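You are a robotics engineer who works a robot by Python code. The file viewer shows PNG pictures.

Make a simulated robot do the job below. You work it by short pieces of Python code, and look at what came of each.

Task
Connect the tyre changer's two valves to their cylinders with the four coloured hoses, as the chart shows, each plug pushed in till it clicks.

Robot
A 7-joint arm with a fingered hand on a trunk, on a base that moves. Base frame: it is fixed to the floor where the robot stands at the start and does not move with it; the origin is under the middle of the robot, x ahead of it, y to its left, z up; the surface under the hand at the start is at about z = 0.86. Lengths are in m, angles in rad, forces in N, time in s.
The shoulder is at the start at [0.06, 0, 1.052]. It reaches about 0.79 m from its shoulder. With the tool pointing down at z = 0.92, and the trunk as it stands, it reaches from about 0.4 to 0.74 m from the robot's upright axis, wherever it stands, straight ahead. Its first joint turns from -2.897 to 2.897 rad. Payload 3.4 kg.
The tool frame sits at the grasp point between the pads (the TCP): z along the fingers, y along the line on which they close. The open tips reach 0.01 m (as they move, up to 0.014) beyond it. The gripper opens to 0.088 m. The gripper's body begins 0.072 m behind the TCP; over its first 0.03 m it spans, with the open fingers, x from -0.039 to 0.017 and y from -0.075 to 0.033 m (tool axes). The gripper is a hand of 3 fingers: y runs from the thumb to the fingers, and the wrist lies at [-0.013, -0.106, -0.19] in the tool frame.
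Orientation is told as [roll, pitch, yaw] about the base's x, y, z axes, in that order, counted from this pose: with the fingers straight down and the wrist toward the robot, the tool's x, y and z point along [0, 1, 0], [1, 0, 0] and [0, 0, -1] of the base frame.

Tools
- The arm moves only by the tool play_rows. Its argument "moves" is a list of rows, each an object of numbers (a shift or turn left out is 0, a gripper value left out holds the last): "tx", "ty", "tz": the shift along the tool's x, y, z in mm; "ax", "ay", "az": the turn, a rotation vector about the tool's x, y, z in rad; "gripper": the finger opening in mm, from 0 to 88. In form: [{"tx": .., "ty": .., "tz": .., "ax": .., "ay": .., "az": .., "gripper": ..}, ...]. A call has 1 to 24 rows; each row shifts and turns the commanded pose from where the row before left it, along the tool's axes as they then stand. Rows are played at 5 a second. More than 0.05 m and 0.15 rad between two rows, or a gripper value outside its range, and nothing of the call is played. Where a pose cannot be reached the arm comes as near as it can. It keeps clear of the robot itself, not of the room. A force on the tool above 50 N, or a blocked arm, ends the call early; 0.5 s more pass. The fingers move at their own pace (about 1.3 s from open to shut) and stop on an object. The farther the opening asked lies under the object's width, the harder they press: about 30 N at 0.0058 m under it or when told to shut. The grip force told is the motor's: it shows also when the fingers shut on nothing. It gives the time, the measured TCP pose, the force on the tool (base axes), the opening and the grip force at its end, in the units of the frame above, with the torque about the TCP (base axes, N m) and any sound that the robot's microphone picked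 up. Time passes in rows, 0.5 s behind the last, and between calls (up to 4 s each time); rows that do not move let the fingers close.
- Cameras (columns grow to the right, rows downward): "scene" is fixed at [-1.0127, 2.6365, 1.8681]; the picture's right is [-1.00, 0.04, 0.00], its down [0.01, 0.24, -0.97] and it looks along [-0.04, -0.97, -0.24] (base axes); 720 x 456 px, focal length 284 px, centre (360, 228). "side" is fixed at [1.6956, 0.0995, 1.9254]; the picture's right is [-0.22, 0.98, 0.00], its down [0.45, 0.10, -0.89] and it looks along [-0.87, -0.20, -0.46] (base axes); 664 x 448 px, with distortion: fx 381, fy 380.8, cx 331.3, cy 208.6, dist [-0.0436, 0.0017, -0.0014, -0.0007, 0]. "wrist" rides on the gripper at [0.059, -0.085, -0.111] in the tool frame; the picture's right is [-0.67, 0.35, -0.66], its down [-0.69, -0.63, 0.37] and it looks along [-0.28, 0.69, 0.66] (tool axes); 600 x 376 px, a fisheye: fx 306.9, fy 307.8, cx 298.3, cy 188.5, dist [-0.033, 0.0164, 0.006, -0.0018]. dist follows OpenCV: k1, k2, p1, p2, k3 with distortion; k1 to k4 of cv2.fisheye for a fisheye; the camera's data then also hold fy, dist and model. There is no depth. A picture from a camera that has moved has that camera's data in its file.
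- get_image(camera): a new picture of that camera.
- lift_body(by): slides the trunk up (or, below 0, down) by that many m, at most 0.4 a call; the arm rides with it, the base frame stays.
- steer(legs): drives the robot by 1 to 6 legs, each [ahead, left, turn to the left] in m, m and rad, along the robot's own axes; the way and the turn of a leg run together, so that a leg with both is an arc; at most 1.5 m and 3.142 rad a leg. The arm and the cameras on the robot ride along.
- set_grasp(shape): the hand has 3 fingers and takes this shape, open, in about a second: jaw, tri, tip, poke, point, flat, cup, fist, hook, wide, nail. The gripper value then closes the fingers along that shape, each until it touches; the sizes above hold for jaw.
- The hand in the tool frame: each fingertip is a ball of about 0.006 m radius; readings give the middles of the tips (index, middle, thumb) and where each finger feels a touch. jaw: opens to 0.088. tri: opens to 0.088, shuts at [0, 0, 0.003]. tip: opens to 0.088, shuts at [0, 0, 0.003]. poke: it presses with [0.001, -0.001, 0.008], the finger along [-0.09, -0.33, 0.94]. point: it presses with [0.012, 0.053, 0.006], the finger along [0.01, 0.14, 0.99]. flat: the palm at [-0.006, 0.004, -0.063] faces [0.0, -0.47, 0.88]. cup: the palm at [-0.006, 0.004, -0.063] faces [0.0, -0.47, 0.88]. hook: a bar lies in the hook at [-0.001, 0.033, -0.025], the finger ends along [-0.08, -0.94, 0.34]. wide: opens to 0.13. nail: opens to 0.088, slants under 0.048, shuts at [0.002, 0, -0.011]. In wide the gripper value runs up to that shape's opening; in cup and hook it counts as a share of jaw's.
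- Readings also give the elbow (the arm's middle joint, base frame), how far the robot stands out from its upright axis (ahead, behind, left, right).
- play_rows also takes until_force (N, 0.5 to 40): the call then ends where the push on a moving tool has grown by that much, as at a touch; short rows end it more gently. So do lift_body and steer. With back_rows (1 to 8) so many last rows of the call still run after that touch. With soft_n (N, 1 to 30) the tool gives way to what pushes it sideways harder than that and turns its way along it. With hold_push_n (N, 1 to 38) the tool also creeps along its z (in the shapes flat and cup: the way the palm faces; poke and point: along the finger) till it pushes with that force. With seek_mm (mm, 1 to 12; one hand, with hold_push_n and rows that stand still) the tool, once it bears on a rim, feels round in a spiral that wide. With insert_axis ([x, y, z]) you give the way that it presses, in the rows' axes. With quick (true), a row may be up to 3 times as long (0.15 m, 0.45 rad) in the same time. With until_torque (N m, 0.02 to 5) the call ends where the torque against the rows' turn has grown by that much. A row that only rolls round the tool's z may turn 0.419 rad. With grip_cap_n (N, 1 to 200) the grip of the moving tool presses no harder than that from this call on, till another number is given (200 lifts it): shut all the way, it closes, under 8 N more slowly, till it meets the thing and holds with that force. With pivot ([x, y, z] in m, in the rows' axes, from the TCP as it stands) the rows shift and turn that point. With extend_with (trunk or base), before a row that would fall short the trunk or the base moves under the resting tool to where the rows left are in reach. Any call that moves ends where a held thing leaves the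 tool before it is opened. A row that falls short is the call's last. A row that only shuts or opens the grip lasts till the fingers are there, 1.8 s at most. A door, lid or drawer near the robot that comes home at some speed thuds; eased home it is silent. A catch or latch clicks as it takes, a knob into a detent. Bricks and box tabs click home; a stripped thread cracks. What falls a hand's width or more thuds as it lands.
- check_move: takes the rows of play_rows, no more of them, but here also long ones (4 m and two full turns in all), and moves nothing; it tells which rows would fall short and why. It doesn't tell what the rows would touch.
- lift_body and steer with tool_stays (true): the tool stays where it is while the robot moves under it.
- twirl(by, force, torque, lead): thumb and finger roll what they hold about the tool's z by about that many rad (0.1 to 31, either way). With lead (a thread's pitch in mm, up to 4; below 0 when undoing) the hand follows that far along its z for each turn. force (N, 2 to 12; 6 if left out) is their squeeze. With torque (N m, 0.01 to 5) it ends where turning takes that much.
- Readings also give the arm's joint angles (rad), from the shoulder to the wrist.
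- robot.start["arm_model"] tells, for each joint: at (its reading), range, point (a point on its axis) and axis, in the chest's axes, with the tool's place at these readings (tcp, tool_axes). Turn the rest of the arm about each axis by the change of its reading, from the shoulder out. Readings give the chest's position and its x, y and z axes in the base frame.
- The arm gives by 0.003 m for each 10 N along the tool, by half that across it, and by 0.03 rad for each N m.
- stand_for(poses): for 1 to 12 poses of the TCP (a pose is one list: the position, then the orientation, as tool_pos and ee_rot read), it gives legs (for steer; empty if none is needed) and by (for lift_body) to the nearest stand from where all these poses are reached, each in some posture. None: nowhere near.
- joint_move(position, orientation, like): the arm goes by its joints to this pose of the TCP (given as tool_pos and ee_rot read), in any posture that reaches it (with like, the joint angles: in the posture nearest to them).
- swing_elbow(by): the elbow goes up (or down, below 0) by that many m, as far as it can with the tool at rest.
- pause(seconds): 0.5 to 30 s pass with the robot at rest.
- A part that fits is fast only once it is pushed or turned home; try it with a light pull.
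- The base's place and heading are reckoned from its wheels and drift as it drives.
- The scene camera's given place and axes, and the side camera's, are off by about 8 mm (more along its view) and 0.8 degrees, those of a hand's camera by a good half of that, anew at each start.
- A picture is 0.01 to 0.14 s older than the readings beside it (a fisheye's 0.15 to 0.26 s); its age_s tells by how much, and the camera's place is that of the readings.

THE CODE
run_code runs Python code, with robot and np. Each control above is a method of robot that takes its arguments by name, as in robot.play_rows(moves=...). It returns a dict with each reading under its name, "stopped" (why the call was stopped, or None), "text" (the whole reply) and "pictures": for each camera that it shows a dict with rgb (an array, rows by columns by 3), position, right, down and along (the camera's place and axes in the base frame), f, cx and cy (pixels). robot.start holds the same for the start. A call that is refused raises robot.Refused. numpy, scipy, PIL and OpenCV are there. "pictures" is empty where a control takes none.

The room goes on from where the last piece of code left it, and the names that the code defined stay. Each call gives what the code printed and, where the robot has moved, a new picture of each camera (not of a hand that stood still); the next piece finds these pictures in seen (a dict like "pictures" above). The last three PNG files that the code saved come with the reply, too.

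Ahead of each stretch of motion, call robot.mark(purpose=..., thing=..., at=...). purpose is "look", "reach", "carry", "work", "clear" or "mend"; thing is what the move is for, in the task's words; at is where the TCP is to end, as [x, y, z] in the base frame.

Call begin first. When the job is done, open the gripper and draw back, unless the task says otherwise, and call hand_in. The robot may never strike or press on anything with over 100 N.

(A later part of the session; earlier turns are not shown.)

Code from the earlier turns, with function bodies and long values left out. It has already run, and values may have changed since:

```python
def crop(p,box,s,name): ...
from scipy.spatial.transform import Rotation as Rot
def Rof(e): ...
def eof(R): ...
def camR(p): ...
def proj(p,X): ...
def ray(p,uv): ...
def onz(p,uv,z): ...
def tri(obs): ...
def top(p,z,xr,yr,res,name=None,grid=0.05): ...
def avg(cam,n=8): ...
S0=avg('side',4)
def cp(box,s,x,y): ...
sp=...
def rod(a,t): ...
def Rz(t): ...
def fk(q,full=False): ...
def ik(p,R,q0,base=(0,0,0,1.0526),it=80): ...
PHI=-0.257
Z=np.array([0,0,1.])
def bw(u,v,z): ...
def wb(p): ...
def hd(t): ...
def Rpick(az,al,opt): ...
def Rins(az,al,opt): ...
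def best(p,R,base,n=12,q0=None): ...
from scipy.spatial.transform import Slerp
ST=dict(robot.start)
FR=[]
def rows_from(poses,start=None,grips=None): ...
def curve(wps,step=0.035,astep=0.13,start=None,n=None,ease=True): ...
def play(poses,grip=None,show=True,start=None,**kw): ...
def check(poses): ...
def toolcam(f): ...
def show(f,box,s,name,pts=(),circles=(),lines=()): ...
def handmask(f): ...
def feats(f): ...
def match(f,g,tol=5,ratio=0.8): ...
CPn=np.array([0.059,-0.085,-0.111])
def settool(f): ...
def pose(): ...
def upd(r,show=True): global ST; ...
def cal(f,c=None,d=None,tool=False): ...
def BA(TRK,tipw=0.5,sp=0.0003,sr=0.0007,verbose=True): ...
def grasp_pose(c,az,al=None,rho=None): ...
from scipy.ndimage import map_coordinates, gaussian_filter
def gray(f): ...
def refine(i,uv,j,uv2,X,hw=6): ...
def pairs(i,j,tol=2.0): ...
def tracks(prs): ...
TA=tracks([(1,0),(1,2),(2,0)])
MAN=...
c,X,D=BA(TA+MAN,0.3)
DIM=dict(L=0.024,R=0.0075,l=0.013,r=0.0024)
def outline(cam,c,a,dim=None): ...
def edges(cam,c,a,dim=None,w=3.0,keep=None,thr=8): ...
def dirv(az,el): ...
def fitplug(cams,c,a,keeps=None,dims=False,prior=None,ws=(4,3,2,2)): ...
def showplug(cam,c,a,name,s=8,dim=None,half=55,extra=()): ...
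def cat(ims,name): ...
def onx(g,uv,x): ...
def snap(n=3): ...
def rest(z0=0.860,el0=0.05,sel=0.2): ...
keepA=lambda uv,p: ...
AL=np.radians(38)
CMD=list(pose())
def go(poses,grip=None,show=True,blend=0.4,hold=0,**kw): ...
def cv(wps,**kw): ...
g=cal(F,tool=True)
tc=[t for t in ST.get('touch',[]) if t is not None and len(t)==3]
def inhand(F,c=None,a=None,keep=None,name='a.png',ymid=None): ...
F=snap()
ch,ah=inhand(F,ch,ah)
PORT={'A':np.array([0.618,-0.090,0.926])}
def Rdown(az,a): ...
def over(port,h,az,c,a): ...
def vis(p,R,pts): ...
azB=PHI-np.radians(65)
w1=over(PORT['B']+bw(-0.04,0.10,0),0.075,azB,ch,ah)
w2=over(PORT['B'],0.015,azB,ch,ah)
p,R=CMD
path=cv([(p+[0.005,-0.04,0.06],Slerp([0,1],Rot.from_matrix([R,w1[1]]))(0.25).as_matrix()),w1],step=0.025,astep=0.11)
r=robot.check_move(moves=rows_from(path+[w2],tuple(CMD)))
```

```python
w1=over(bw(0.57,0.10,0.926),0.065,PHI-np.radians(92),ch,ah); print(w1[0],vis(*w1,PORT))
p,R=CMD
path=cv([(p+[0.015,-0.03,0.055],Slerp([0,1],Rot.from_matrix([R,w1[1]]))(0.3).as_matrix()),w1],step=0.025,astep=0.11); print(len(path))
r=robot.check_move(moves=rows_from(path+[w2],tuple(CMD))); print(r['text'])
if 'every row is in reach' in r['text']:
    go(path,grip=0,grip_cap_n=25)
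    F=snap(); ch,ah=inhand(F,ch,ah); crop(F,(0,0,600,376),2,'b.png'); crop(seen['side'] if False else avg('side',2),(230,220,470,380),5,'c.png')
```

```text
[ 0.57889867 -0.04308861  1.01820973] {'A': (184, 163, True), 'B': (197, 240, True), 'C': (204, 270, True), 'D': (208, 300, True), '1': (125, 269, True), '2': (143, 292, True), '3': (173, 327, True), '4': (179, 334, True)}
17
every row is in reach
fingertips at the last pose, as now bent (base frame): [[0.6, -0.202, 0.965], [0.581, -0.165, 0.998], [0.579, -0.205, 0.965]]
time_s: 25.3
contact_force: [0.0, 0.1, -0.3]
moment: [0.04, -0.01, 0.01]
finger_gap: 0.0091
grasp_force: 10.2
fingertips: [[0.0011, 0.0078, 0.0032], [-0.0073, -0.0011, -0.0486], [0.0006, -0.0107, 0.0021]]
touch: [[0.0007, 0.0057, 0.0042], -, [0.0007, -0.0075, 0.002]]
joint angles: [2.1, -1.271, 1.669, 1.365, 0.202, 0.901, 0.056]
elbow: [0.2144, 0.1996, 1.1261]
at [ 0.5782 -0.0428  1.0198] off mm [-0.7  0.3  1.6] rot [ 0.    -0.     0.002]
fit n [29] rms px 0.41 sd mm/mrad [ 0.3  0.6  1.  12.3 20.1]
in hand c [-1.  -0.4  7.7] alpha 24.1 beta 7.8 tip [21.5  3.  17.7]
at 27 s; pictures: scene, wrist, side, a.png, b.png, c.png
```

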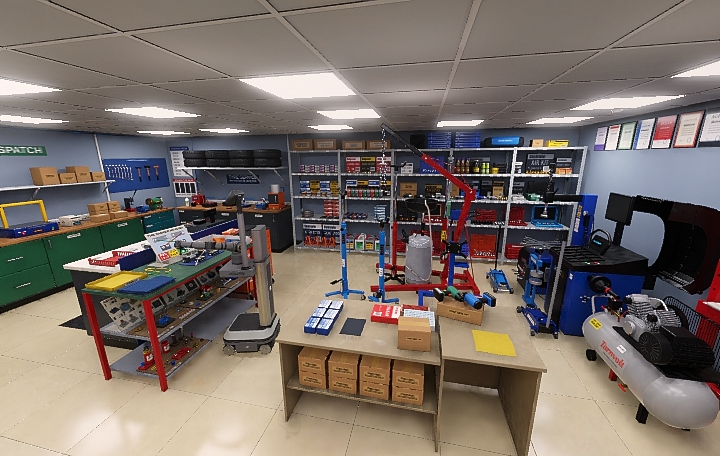

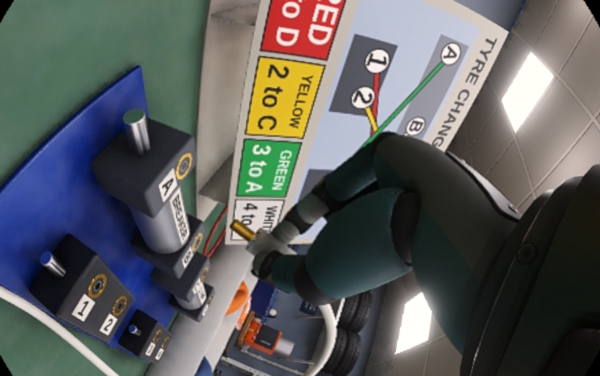

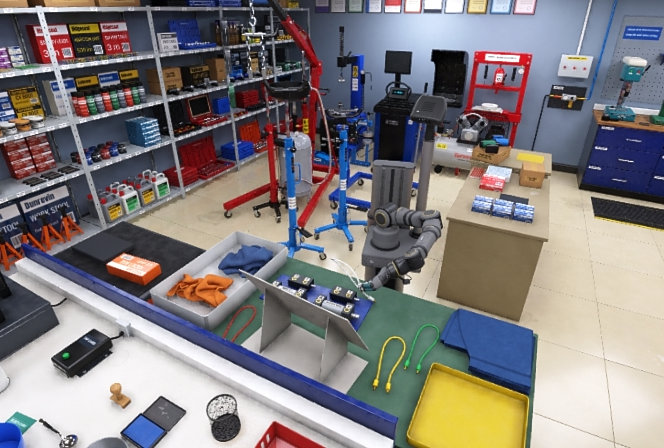

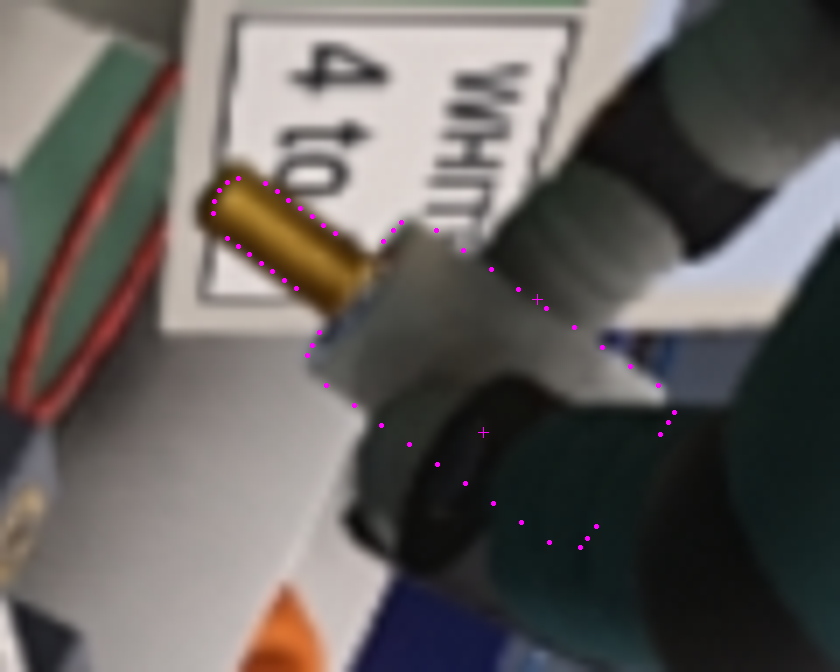

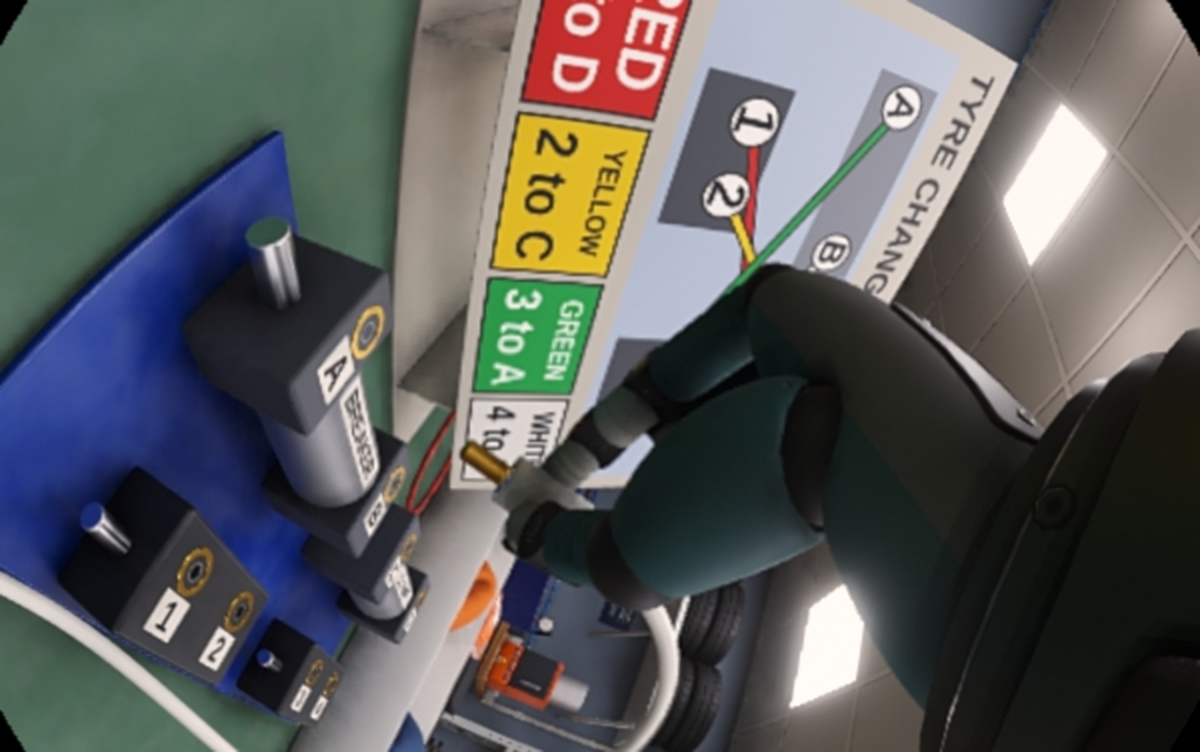

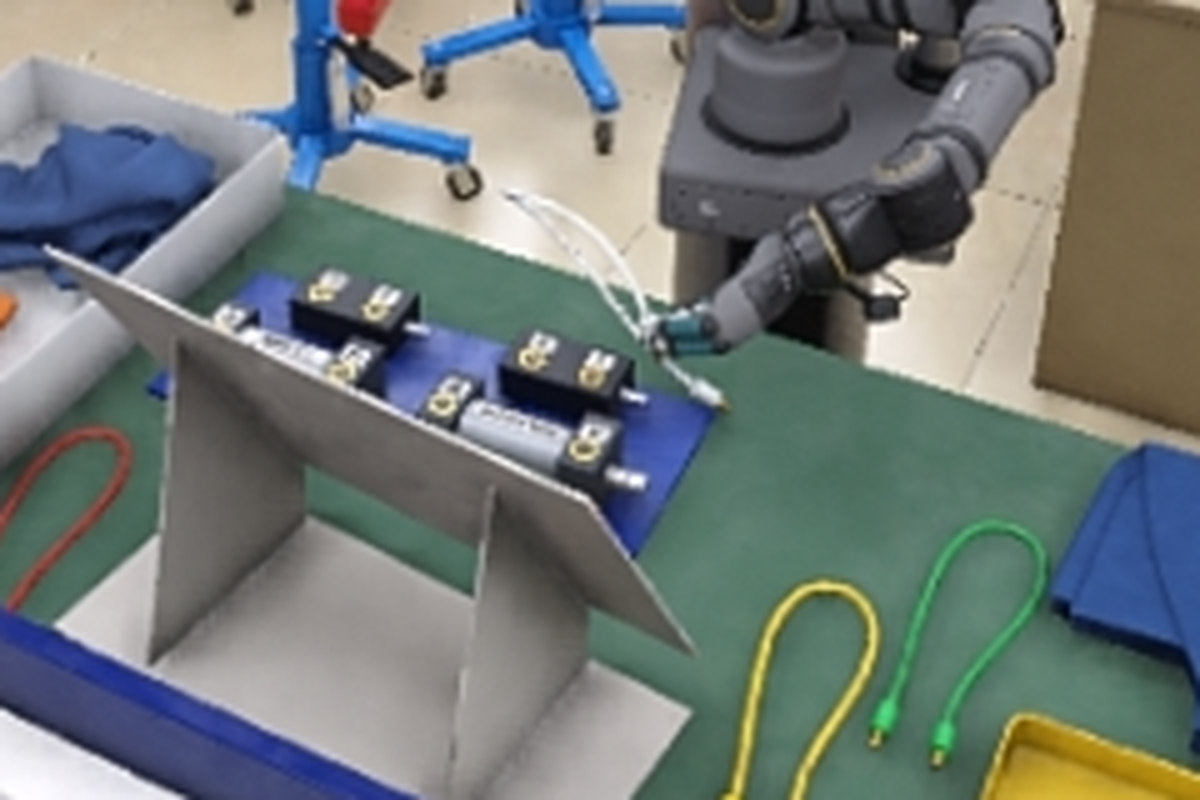

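```python
Sx=avg('side',4); Cx=avg('scene',4)
crop(Sx,(310,245,400,315),12,'a.png'); crop(Cx,(155,220,235,275),14,'b.png')
F2=snap()
ims=[]
for f in (FR[-4],FR[-3],FR[-2],FR[-1]):
    g=cal(f,tool=True); g['rgb']=(255*(f['rgb']/255.)**0.7).astype(np.uint8); tc=[t for t in f['st'].get('touch',[]) if t is not None and len(t)==3]
    ims.append(show(g,(222,205,312,285),5,None,pts=tc))
cat(ims,'c.png')
```

```text
at 27 s; pictures: a.png, b.png, c.png
```

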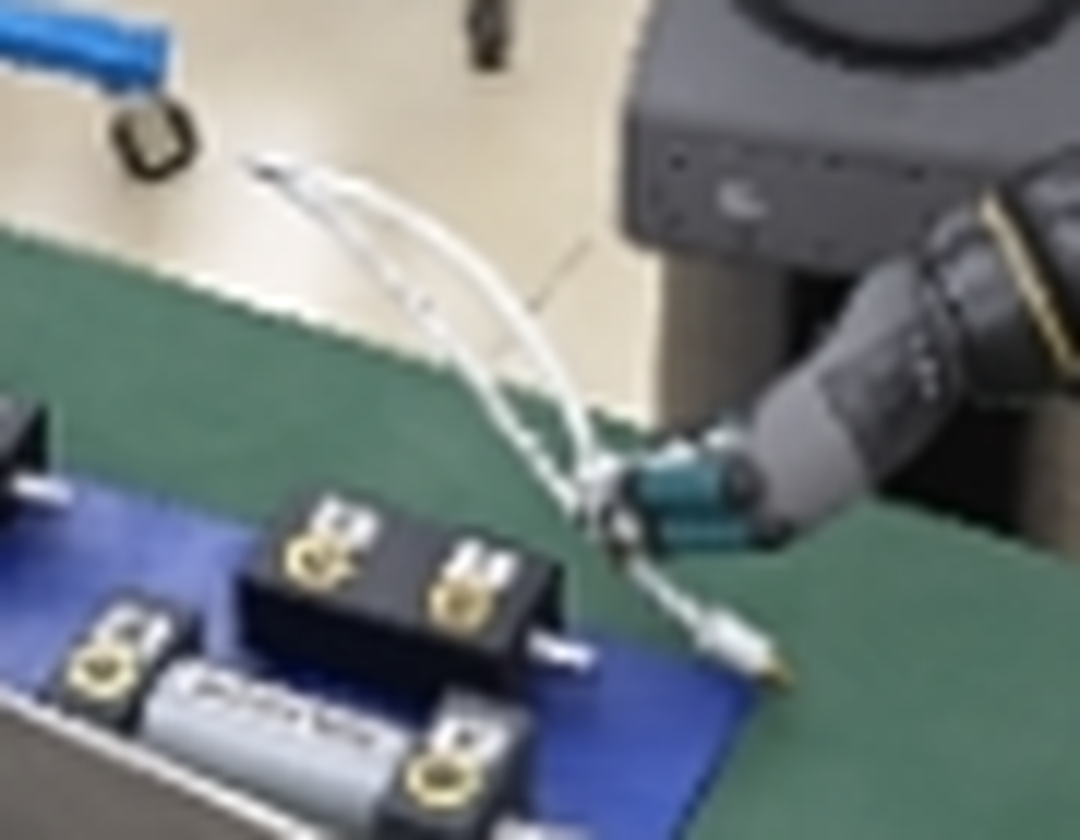

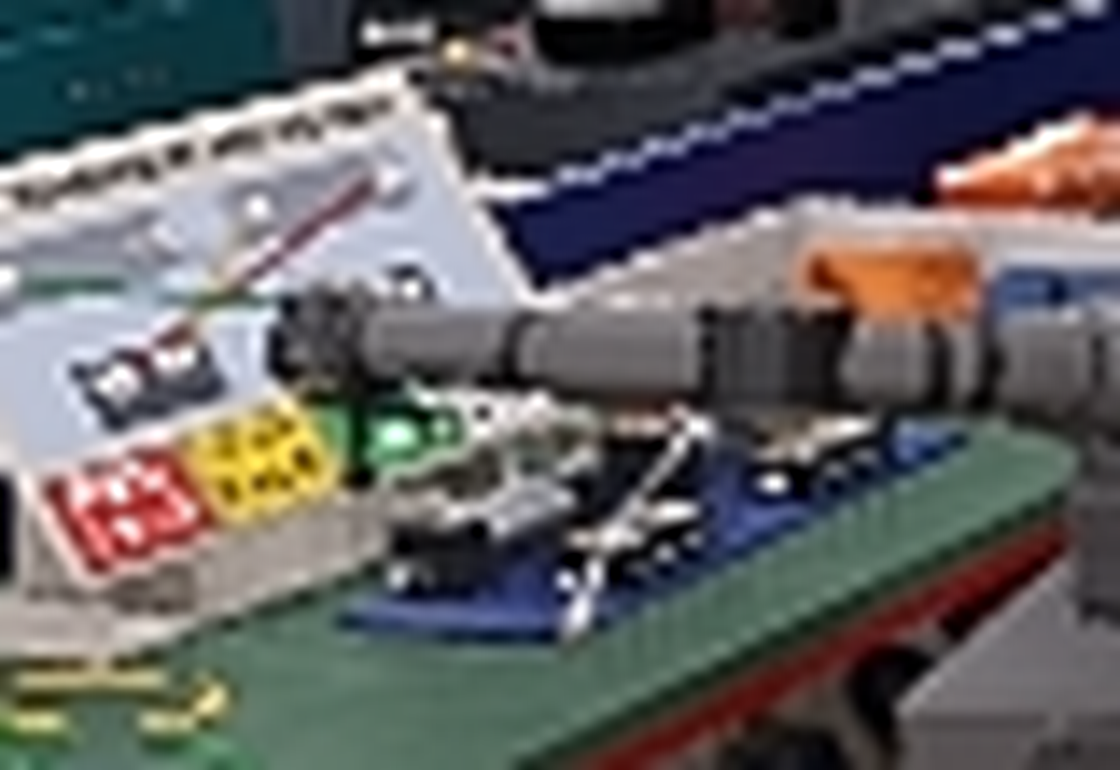

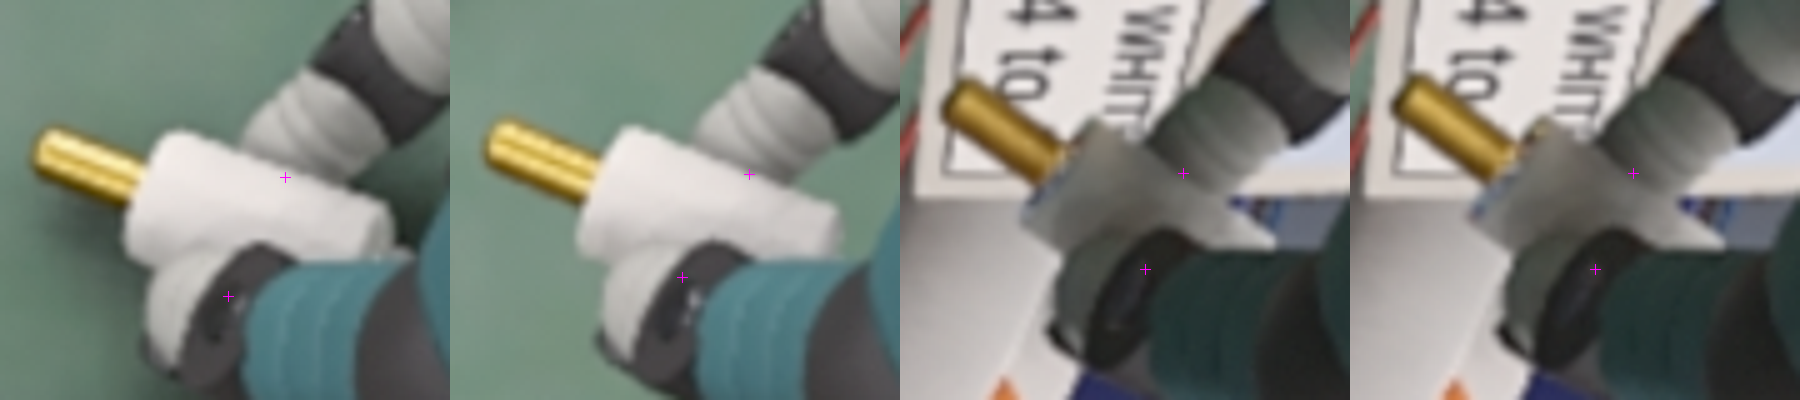

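```python
def bright(g,gam=0.6):
    g=dict(g); g['rgb']=(255*(g['rgb']/255.)**gam).astype(np.uint8); return g
F=FR[-1]; iF=len(FR)-1
show(bright(cal(F),0.75),(150,130,230,320),7,'a.png',pts=list(PORT.values()))
show(bright(cal(F),0.75),(60,255,200,370),9,'b.png',pts=list(PORT.values()))
g=bright(cal(F,tool=True))
show(g,(222,210,305,280),14,'c.png')
```

```text
at 27 s; pictures: a.png, b.png, c.png
```

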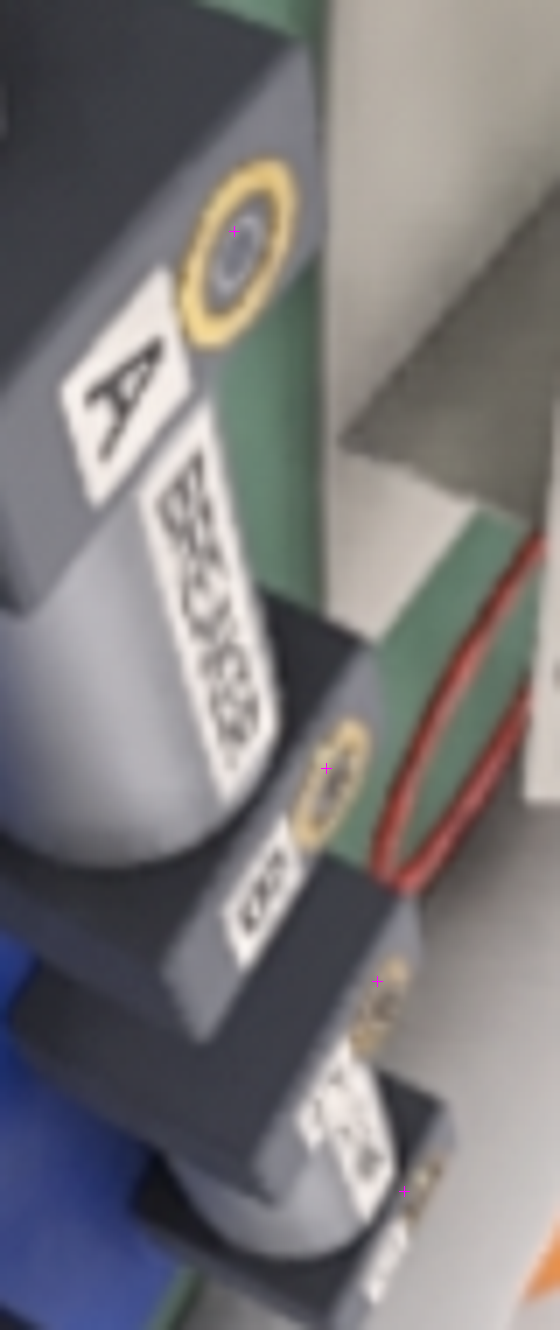

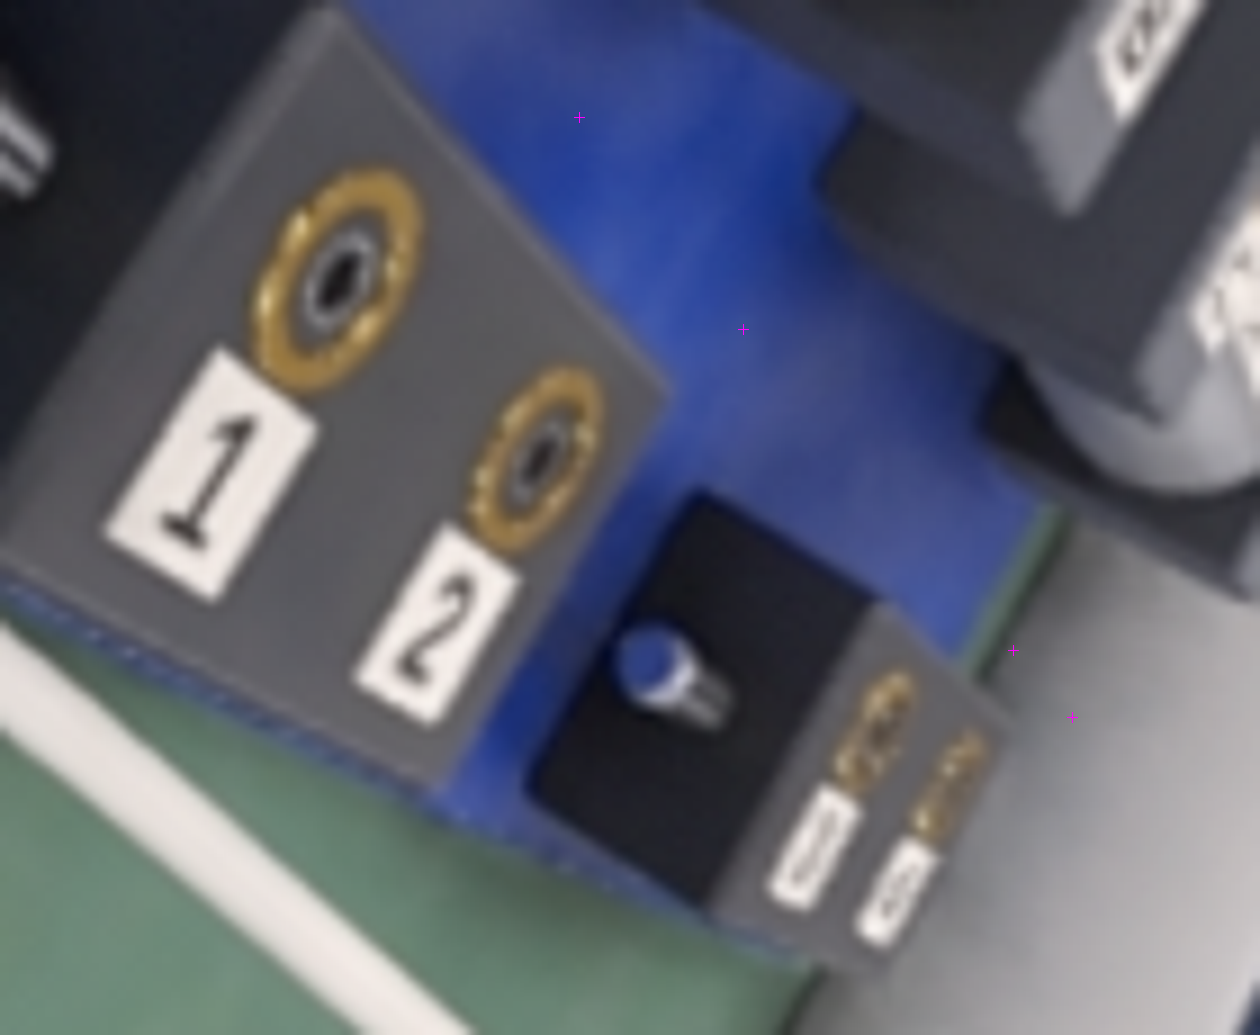

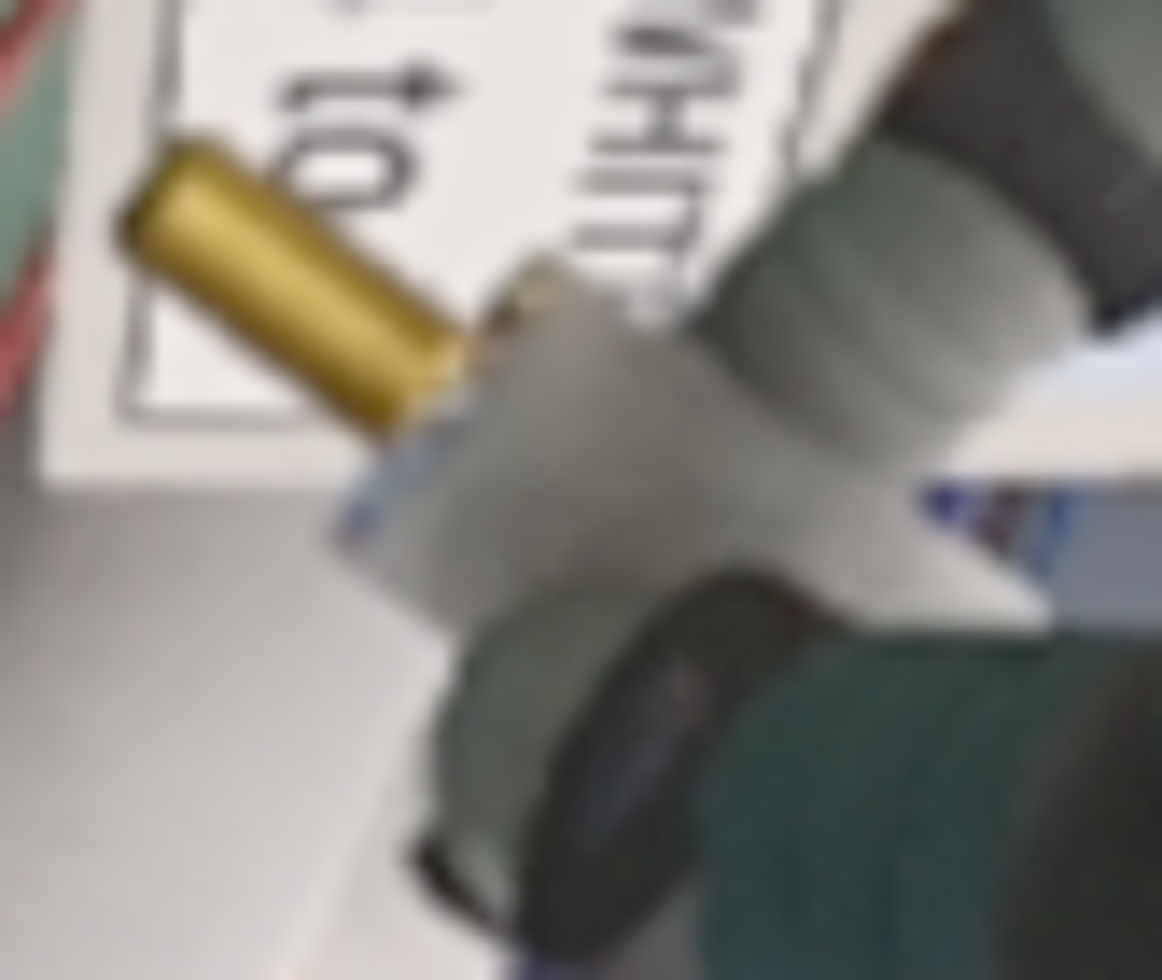

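```python
def outline(cam,c,a,dim=None):
    dm=dim or DIM; L,R,l,r=dm['L'],dm['R'],dm['l'],dm['r']
    w=cam['position']-c; wa=w@a; wp=w-wa*a; dd=np.linalg.norm(wp); wp/=dd; s=np.cross(a,wp); out=[]
    for sg in (1,-1):
        n=wp*(R/dd)+sg*s*np.sqrt(1-(R/dd)**2)
        for t in np.linspace(-L/2+.0015,L/2-.0015,13): out.append((c+a*t+R*n,n,0))
        n=wp*(r/dd)+sg*s*np.sqrt(1-(r/dd)**2)
        for t in np.linspace(L/2+.003,L/2+l-.0018,7): out.append((c+a*t+r*n,n,1))
    sm=lambda x: np.tanh(x/0.004)
    k=-sm(wa-L/2-l)
    for t in (-.7,-.35,0,.35,.7): out.append((c+a*(L/2+l)+r*.7*(k*wp*np.cos(t)+s*np.sin(t)),a,2))
    for sg in (1,-1):
        k=-sm(sg*(wa-sg*L/2))
        for t in (-1.0,-.8,-.6,.6,.8,1.0): out.append((c+sg*a*L/2+R*.92*(k*wp*np.cos(t)+s*np.sin(t)),sg*a,3 if sg>0 else 4))
    return np.array([o[0] for o in out]),np.array([o[1] for o in out]),np.array([o[2] for o in out])
def edges(cam,c,a,dim=None,w=3.0,keep=None,thr=7):
    X,N,part=outline(cam,c,a,dim); uv=proj(cam,X); nn=proj(cam,X+N*1e-4)-uv; nn/=np.linalg.norm(nn,axis=1)[:,None]
    im=cam['rgb'].astype(float); ts=np.arange(-w,w+.01,.25); res=[]
    for k in range(len(X)):
        if keep is not None and not keep(uv[k],part[k]): continue
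        if not (3<uv[k,0]<596 and 3<uv[k,1]<372): continue
        tg=np.array([-nn[k,1],nn[k,0]]); pr=0
        for o in (-.7,0,.7):
            q=uv[k]+o*tg+ts[:,None]*nn[k]; pr=pr+np.stack([map_coordinates(im[...,ch],q.T[::-1],order=1,mode='nearest') for ch in range(3)],1)/3
        G=np.gradient(gaussian_filter(pr,(2,0)),axis=0)*4
        if part[k] in (1,2): g=np.maximum(G[:,2]-0.3*G[:,0],0)*0+np.maximum(G[:,2]-G[:,0],0)*0.5+np.maximum(G[:,2],0)
        else: g=np.linalg.norm(G,axis=1)/1.7
        i=np.argmax(g)
        if g[i]>thr and 0<i<len(ts)-1:
            d=(g[i-1]-g[i+1])/(2*(g[i-1]-2*g[i]+g[i+1])); res.append((k,uv[k]+(ts[i]+d*.25)*nn[k],nn[k]))
    return res
cams=[cal(FR[i],d=D[i]) for i in (0,1,2)]
cc,aa,dm=fitplug(cams,np.array([0.46056783,0.16305688,0.86871319]),np.array([0.2650246,0.95196986,0.15334715]),dims=True); print(cc,aa,dm); DIM.update(dm)
TIPL=DIM['L']/2+DIM['l']
def inhand(F,c=None,a=None,keep=None,name='a.png',sb=0.05,st=0.0012):
    g=bright(cal(F,tool=True),0.7); tc=[np.array(t) for t in F['st'].get('touch',[]) if t is not None and len(t)==3]
    ft=np.array(F['st']['fingertips']); m=(ft[0]+ft[2])/2+[-0.0003,0.0003,0.0012]
    if c is None: c=m.copy(); a=np.array([np.cos(AL),0,np.sin(AL)])
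    th=proj(g,ft[2]); ix=proj(g,ft[0])
    kp=keep or (lambda uv,p: not(np.linalg.norm(uv-th)<17 or (uv[0]>th[0] and uv[1]>th[1]-11)))
    def pr(c,a):
        d=m-c; d=d-(d@a)*a; return np.r_[d/[st,0.0006,st],a[1]/sb]
    c,a,_=fitplug([g],c,a,keeps=[kp],prior=pr)
    print('in hand c',np.round(c*1000,1),'alpha',round(np.degrees(np.arctan2(a[2],a[0])),1),'beta',round(np.degrees(np.arcsin(a[1])),1),'tip',np.round((c+a*TIPL)*1000,1),'pinch mid',np.round(m*1000,1))
    if name: showplug(g,c,a,name,s=8,half=50,extra=tc)
    return c,a
inhand(FR[-4],name=None); inhand(FR[-3],name=None)
ch,ah=inhand(F,np.array([0,-.001,.005]),dirv(0.05,0.27))
wp_={'A':cp((150,130),7,237,254),'B':cp((150,130),7,331,787),'C':cp((150,130),7,382,1008),'D':cp((150,130),7,424,1192),
     '1':cp((60,255),9,339,281),'2':cp((60,255),9,538,460),'3':cp((60,255),9,876,734),'4':cp((60,255),9,952,786)}
print('A',tri([(cal(FR[0]),MAN[0][0][1]),(cal(FR[1]),MAN[0][1][1]),(cal(F),wp_['A'])]))
for k in PORT: X_,e=tri([(S0,sp[k]),(cal(F),wp_[k])]); print(k,np.round(X_,4),e)
```

```text
fit n [57, 54, 57] rms px 0.24 sd mm/mrad [ 0.1  0.1  0.2  4.7 11.9  0.1  0.   0.1  0.1]
[0.46058314 0.16298665 0.86855092] [0.27316307 0.95396715 0.1238088 ] {'L': np.float64(0.024030994325397056), 'R': np.float64(0.007031537759652774), 'l': np.float64(0.013214037387206895), 'r': np.float64(0.0031900859176135074)}
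fit n [42] rms px 0.23 sd mm/mrad [ 0.2  0.3  0.4  8.9 13.7]
in hand c [-0.2 -1.5  4.5] alpha 38.9 beta 0.6 tip [19.5 -1.3 20.4] pinch mid [ 1.  -1.4  3.5]
fit n [42] rms px 0.29 sd mm/mrad [ 0.2  0.3  0.5  9.5 14.8]
in hand c [-0.6 -0.9  5.1] alpha 35.2 beta -0.0 tip [20.  -0.9 19.6] pinch mid [ 0.5 -1.4  3.9]
fit n [39] rms px 0.46 sd mm/mrad [ 0.2  0.4  0.6 23.6 39.6]
in hand c [-0.7 -1.   6.6] alpha 9.5 beta 0.7 tip [24.2 -0.7 10.8] pinch mid [ 0.6 -1.2  3.8]
A (array([ 0.61491955, -0.08610958,  0.92919659]), [array([0.3, 0.5]), array([-0.3, -0.2]), array([-0.2, -1. ])])
A [ 0.6149 -0.0876  0.929 ] [array([0., 0.]), array([0., 0.])]
B [ 0.5892 -0.2047  0.9291] [array([0., 0.]), array([0. , 0.1])]
C [ 0.5702 -0.2918  0.9292] [array([-0. , -0.2]), array([-0.3, -0.6])]
D [ 0.5426 -0.3996  0.9319] [array([-0. ,  0.2]), array([0.2, 0.4])]
1 [ 0.5066 -0.102   0.9079] [array([-0. , -0.1]), array([-0.2, -0.4])]
2 [ 0.495  -0.1533  0.9076] [array([0., 0.]), array([0., 0.])]
3 [ 0.4627 -0.2969  0.908 ] [array([-0. ,  0.1]), array([0.1, 0.2])]
4 [ 0.4518 -0.3477  0.9083] [array([-0. ,  0.1]), array([0.2, 0.4])]
at 27 s; pictures: a.png
```

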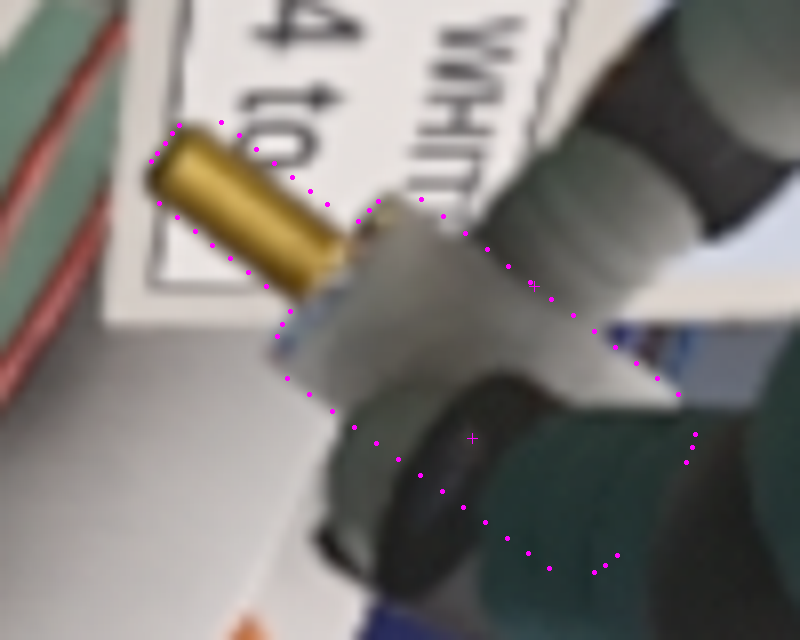

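```python
DIM['r']=0.00275; DIM['l']=0.013; TIPL=DIM['L']/2+DIM['l']
TB=tracks([(2,3),(1,iF),(2,iF),(3,iF),(iF,iF-2),(iF-2,1)])
MAN[0].append((iF,wp_['A']))
c,X,D=BA(TA+TB+MAN,0.2,sp=0.0007,sr=0.0015); print(X[-4:]); print({k:np.round(v*1000,1).tolist() for k,v in D.items()})
```

```text
(2, 3) 176; (1, 13) 79; (2, 13) 71; (3, 13) 65; (13, 11) 83; (11, 1) 142; cal [-1.25  2.71 -4.48  0.78 -5.76  9.08] sd [0.63 1.21 0.8  1.92 2.87 1.59] cost 158.4 n 3048 2202
frame devs [1.   1.18 0.42 1.17 1.54 1.4 ]
tips px [-0.1 -0.6 -0.9 -1.3  1.8  1.3 -1.  -1.  -0.5 -0.7  0.2  0.8]
[[ 0.61576848 -0.08775675  0.92786427]
 [ 0.71895022 -0.17675493  0.92337211]
 [ 0.46582387  0.18541547  0.87467105]
 [ 0.50555306  0.170497    0.87000465]]
{0: [0.0, -0.2, 0.3, -0.3, -0.0, -0.7], 1: [-0.0, 0.6, -0.4, 0.1, 0.9, 1.4], 2: [1.0, 0.9, -0.0, 1.2, 0.5, -0.5], 3: [-0.3, -0.2, 0.2, -0.1, -0.5, 0.3], 11: [-1.0, -1.2, 0.1, -0.1, -1.5, -0.7], 13: [0.3, 0.1, -0.2, -1.0, 0.4, -0.0]}
at 27 s; pictures: none, as the robot has not moved
```

```python
CAL=c; DEV=D
ch,ah=inhand(F,ch,ah,name=None)
for k in PORT: PORT[k],e=tri([(S0,sp[k]),(cal(F,d=D[iF]),wp_[k])])
print({k:np.round(wb(v),4).tolist() for k,v in PORT.items()})
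def over(port,h,az,c,a,aeff=None):
    """tip h over the port; the hand stands as for a plug at angle aeff"""
    R=Rdown(az,a if aeff is None else np.array([np.cos(aeff),0,np.sin(aeff)])); return port+Z*h-R@(c+a*TIPL),R
w2=over(PORT['B'],0.016,PHI-np.radians(88),ch,ah,np.radians(22)); print(w2[0],vis(*w2,PORT), 'cam',wb(w2[0]+w2[1]@CPn))
p,R=CMD
path=cv([(w2[0]+bw(-0.01,0.035,0.025),w2[1]),w2],step=0.022,astep=0.1); print(len(path))
r=robot.check_move(moves=rows_from(path,tuple(CMD))); print(r['text'])
if 'every row is in reach' in r['text']:
    go(path,grip=0,grip_cap_n=35,hold=1)
    F=snap(); ch,ah=inhand(F,ch,ah); show(bright(cal(F),.7),(130,150,330,330),6,'b.png',pts=list(PORT.values())); crop(avg('side',2),(270,235,410,335),8,'c.png')
```

```text
fit n [40] rms px 0.29 sd mm/mrad [ 0.2  0.4  0.6 15.2 25.2]
in hand c [-0.2 -1.3  6.3] alpha 13.7 beta 2.4 tip [24.1 -0.3 12.2] pinch mid [ 0.6 -1.2  3.8]
{'A': [0.6172, 0.0719, 0.9287], 'B': [0.622, -0.048, 0.9287], 'C': [0.6258, -0.1372, 0.9286], 'D': [0.6266, -0.2484, 0.9313], '1': [0.5155, 0.0301, 0.9071], '2': [0.5175, -0.0226, 0.9069], '3': [0.5229, -0.1697, 0.9071], '4': [0.5253, -0.2215, 0.9074]}
[ 0.59019312 -0.20237807  0.97161719] {'A': (281, -45, False), 'B': (205, 206, True), 'C': (193, 269, True), 'D': (188, 310, True), '1': (-99, 276, False), '2': (11, 336, True), '3': (104, 369, True), '4': (116, 372, True)} cam [0.53293851 0.07626067 0.95849467]
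9
every row is in reach
fingertips at the last pose, as now bent (base frame): [[0.596, -0.206, 0.967], [0.597, -0.16, 0.995], [0.578, -0.201, 0.968]]
time_s: 29.3
contact_force: [0.6, -0.5, 0.2]
moment: [0.03, 0.0, 0.0]
finger_gap: 0.0
grasp_force: 7.5
fingertips: [[0.0012, 0.0052, 0.004], [-0.0072, -0.0033, -0.0401], [-0.0006, -0.0065, 0.0029]]
joint angles: [2.327, -1.33, 1.763, 1.508, 0.087, 0.468, 0.012]
elbow: [0.2601, 0.1631, 1.1068]
stopped in row 10: the held thing left the tool; the commanded pose is now the measured one
at [ 0.5905 -0.1864  0.982 ] off mm [ 0.3 16.  10.4] rot [ 0.003 -0.002 -0.   ]
fit n [15] rms px 0.48 sd mm/mrad [ 0.3  0.5  0.7 36.7 57. ]
in hand c [-0.5 -0.9  6.1] alpha 11.2 beta 0.3 tip [24.  -0.7 10.9] pinch mid [ 0.  -0.4  4.6]
at 29 s; pictures: scene, wrist, side, a.png, b.png, c.png
```

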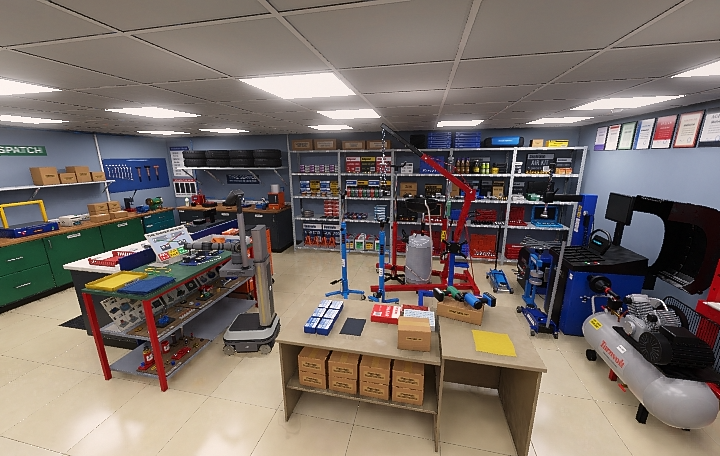

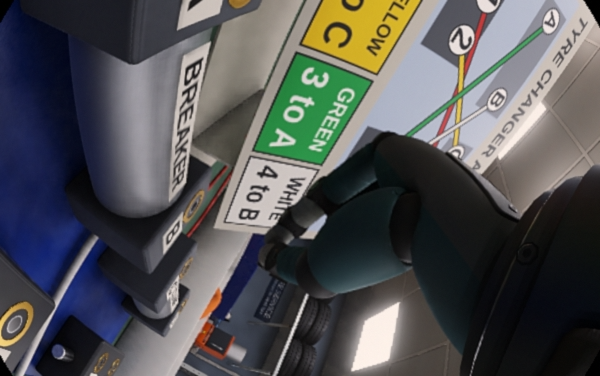

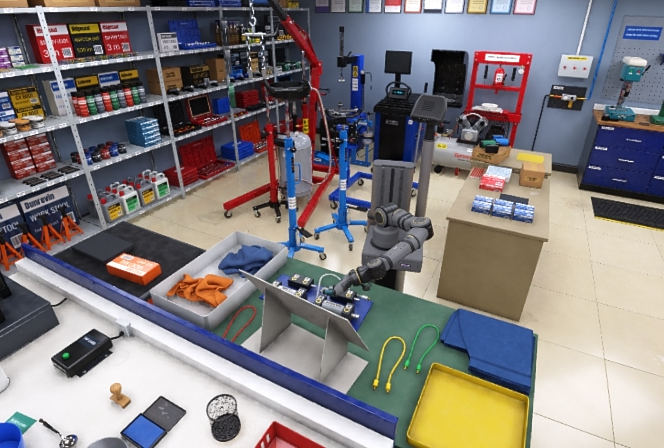

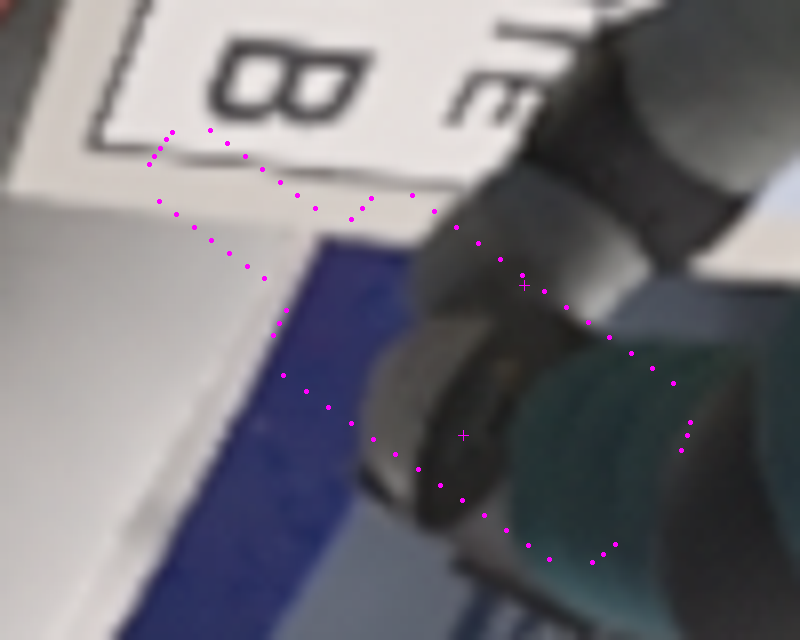

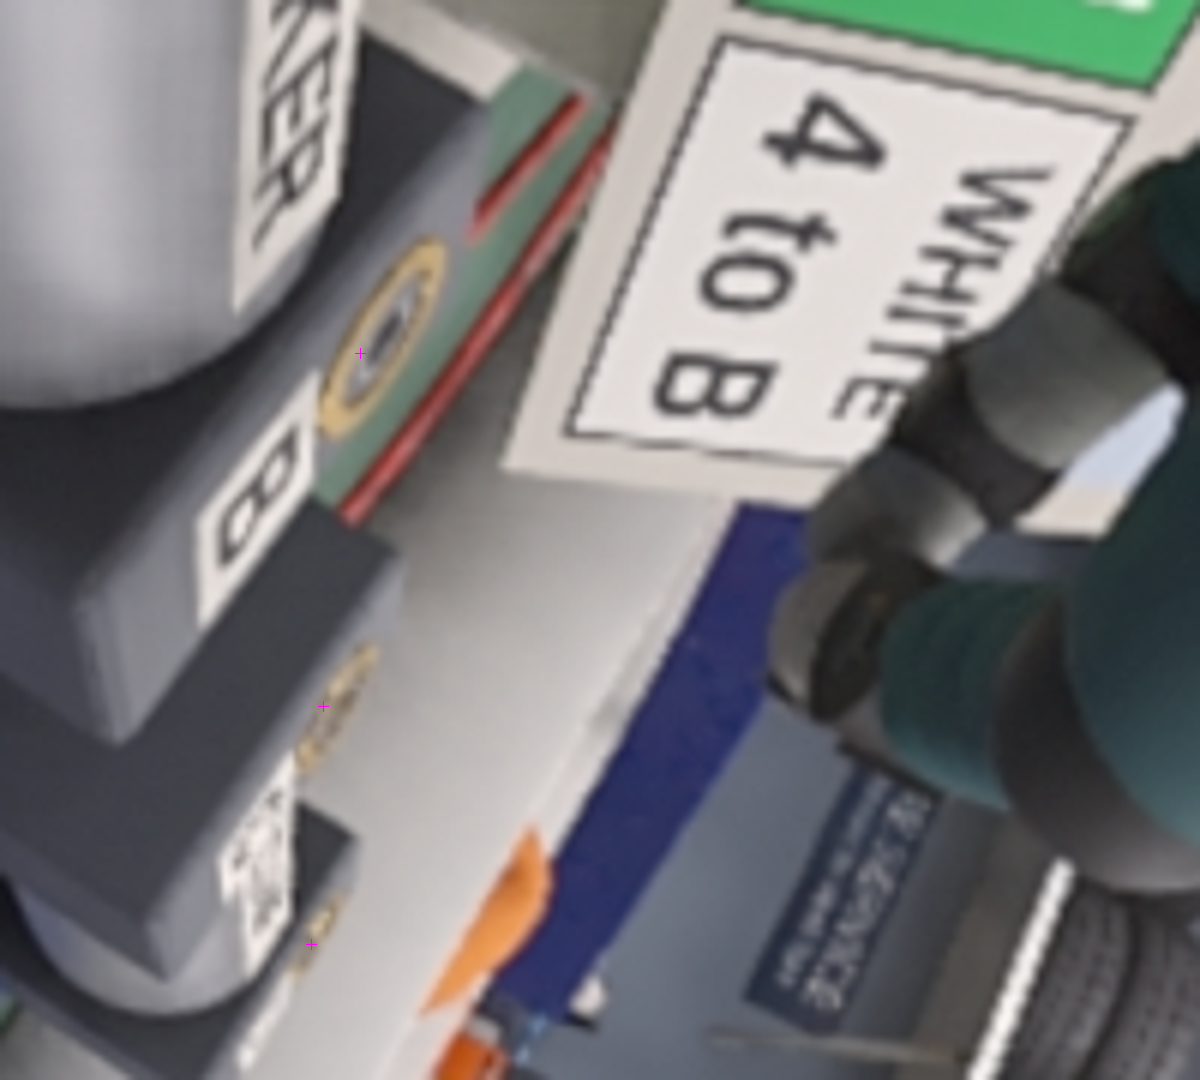

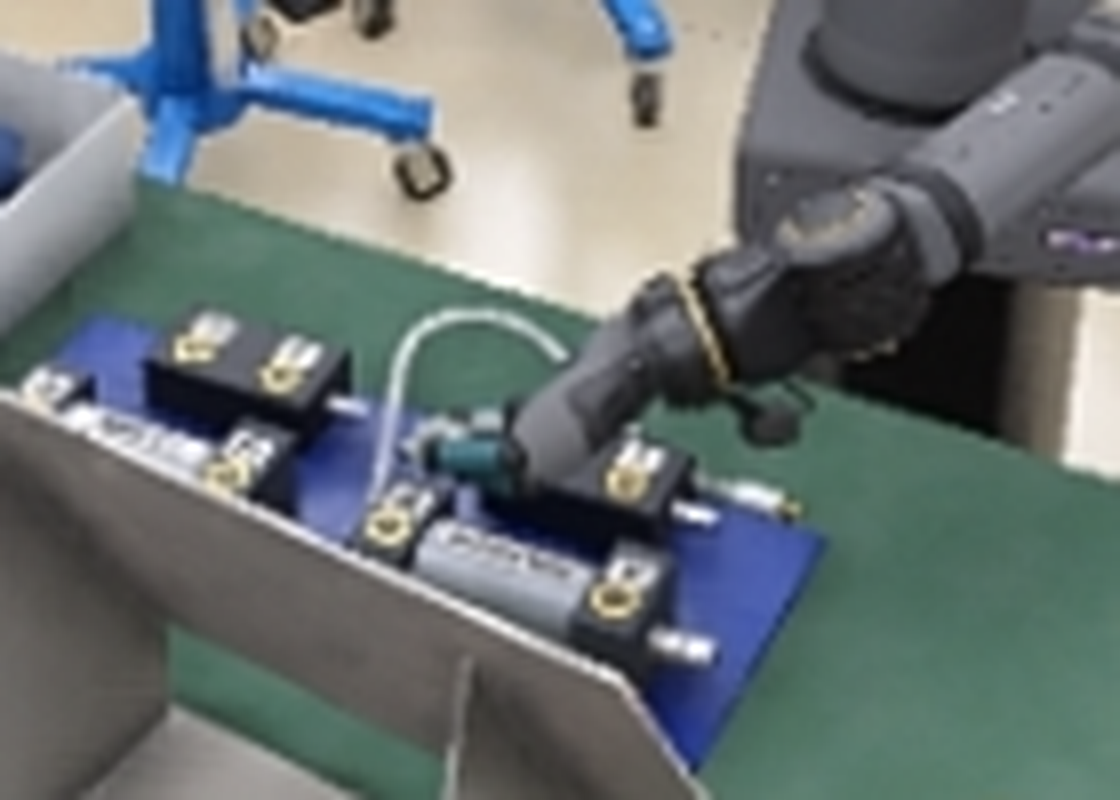

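```python
Sx=avg('side',3)
cw=onz(Sx,cp((270,235),8,757,497),0.867); tw=onz(Sx,cp((270,235),8,793,511),0.867); print(cw,wb(cw),np.arctan2(*(tw-cw)[1::-1]))
AL=np.radians(15); Rg=Rpick(1.1,AL,2)
robot.mark(purpose='mend',thing='white hose: pick up its front plug after the slip',at=cw.tolist())
p,R=CMD
w=(cw+[0,0,0.095],Rg)
path=cv([(p+bw(-0.04,0.05,0.03),Slerp([0,1],Rot.from_matrix([R,Rg]))(0.3).as_matrix()),w],step=0.035,astep=0.13); print(len(path), vis(*w,{**PORT,'plug':cw}))
r=robot.check_move(moves=rows_from(path,tuple(CMD))); print(r['text'])
if 'every row is in reach' in r['text']:
    go(path,grip=list(np.linspace(10,88,len(path))),show=False)
    upd(robot.set_grasp(shape='nail'),False)
    F=snap(); crop(F,(0,0,600,376),2,'a.png'); crop(avg('side',2),(270,235,410,335),8,'c.png')
```

```text
[ 0.45587008 -0.04092598  0.867     ] [0.45130046 0.07629132 0.867     ] 1.2405885468813078
13 {'A': (304, 108, True), 'B': (401, 161, False), 'C': (452, 193, False), 'D': (498, 223, False), '1': (318, 225, False), '2': (369, 245, False), '3': (465, 282, False), '4': (487, 289, False), 'plug': (228, 292, True)}
every row is in reach
fingertips at the last pose, as now bent (base frame): [[0.46, -0.04, 0.959], [0.445, -0.053, 0.999], [0.45, -0.036, 0.959]]
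at [ 0.4538 -0.0406  0.9626] off mm [-2.1  0.3  0.6] rot [ 0.     0.    -0.004]
at 33 s; pictures: scene, wrist, side, a.png, c.png
```

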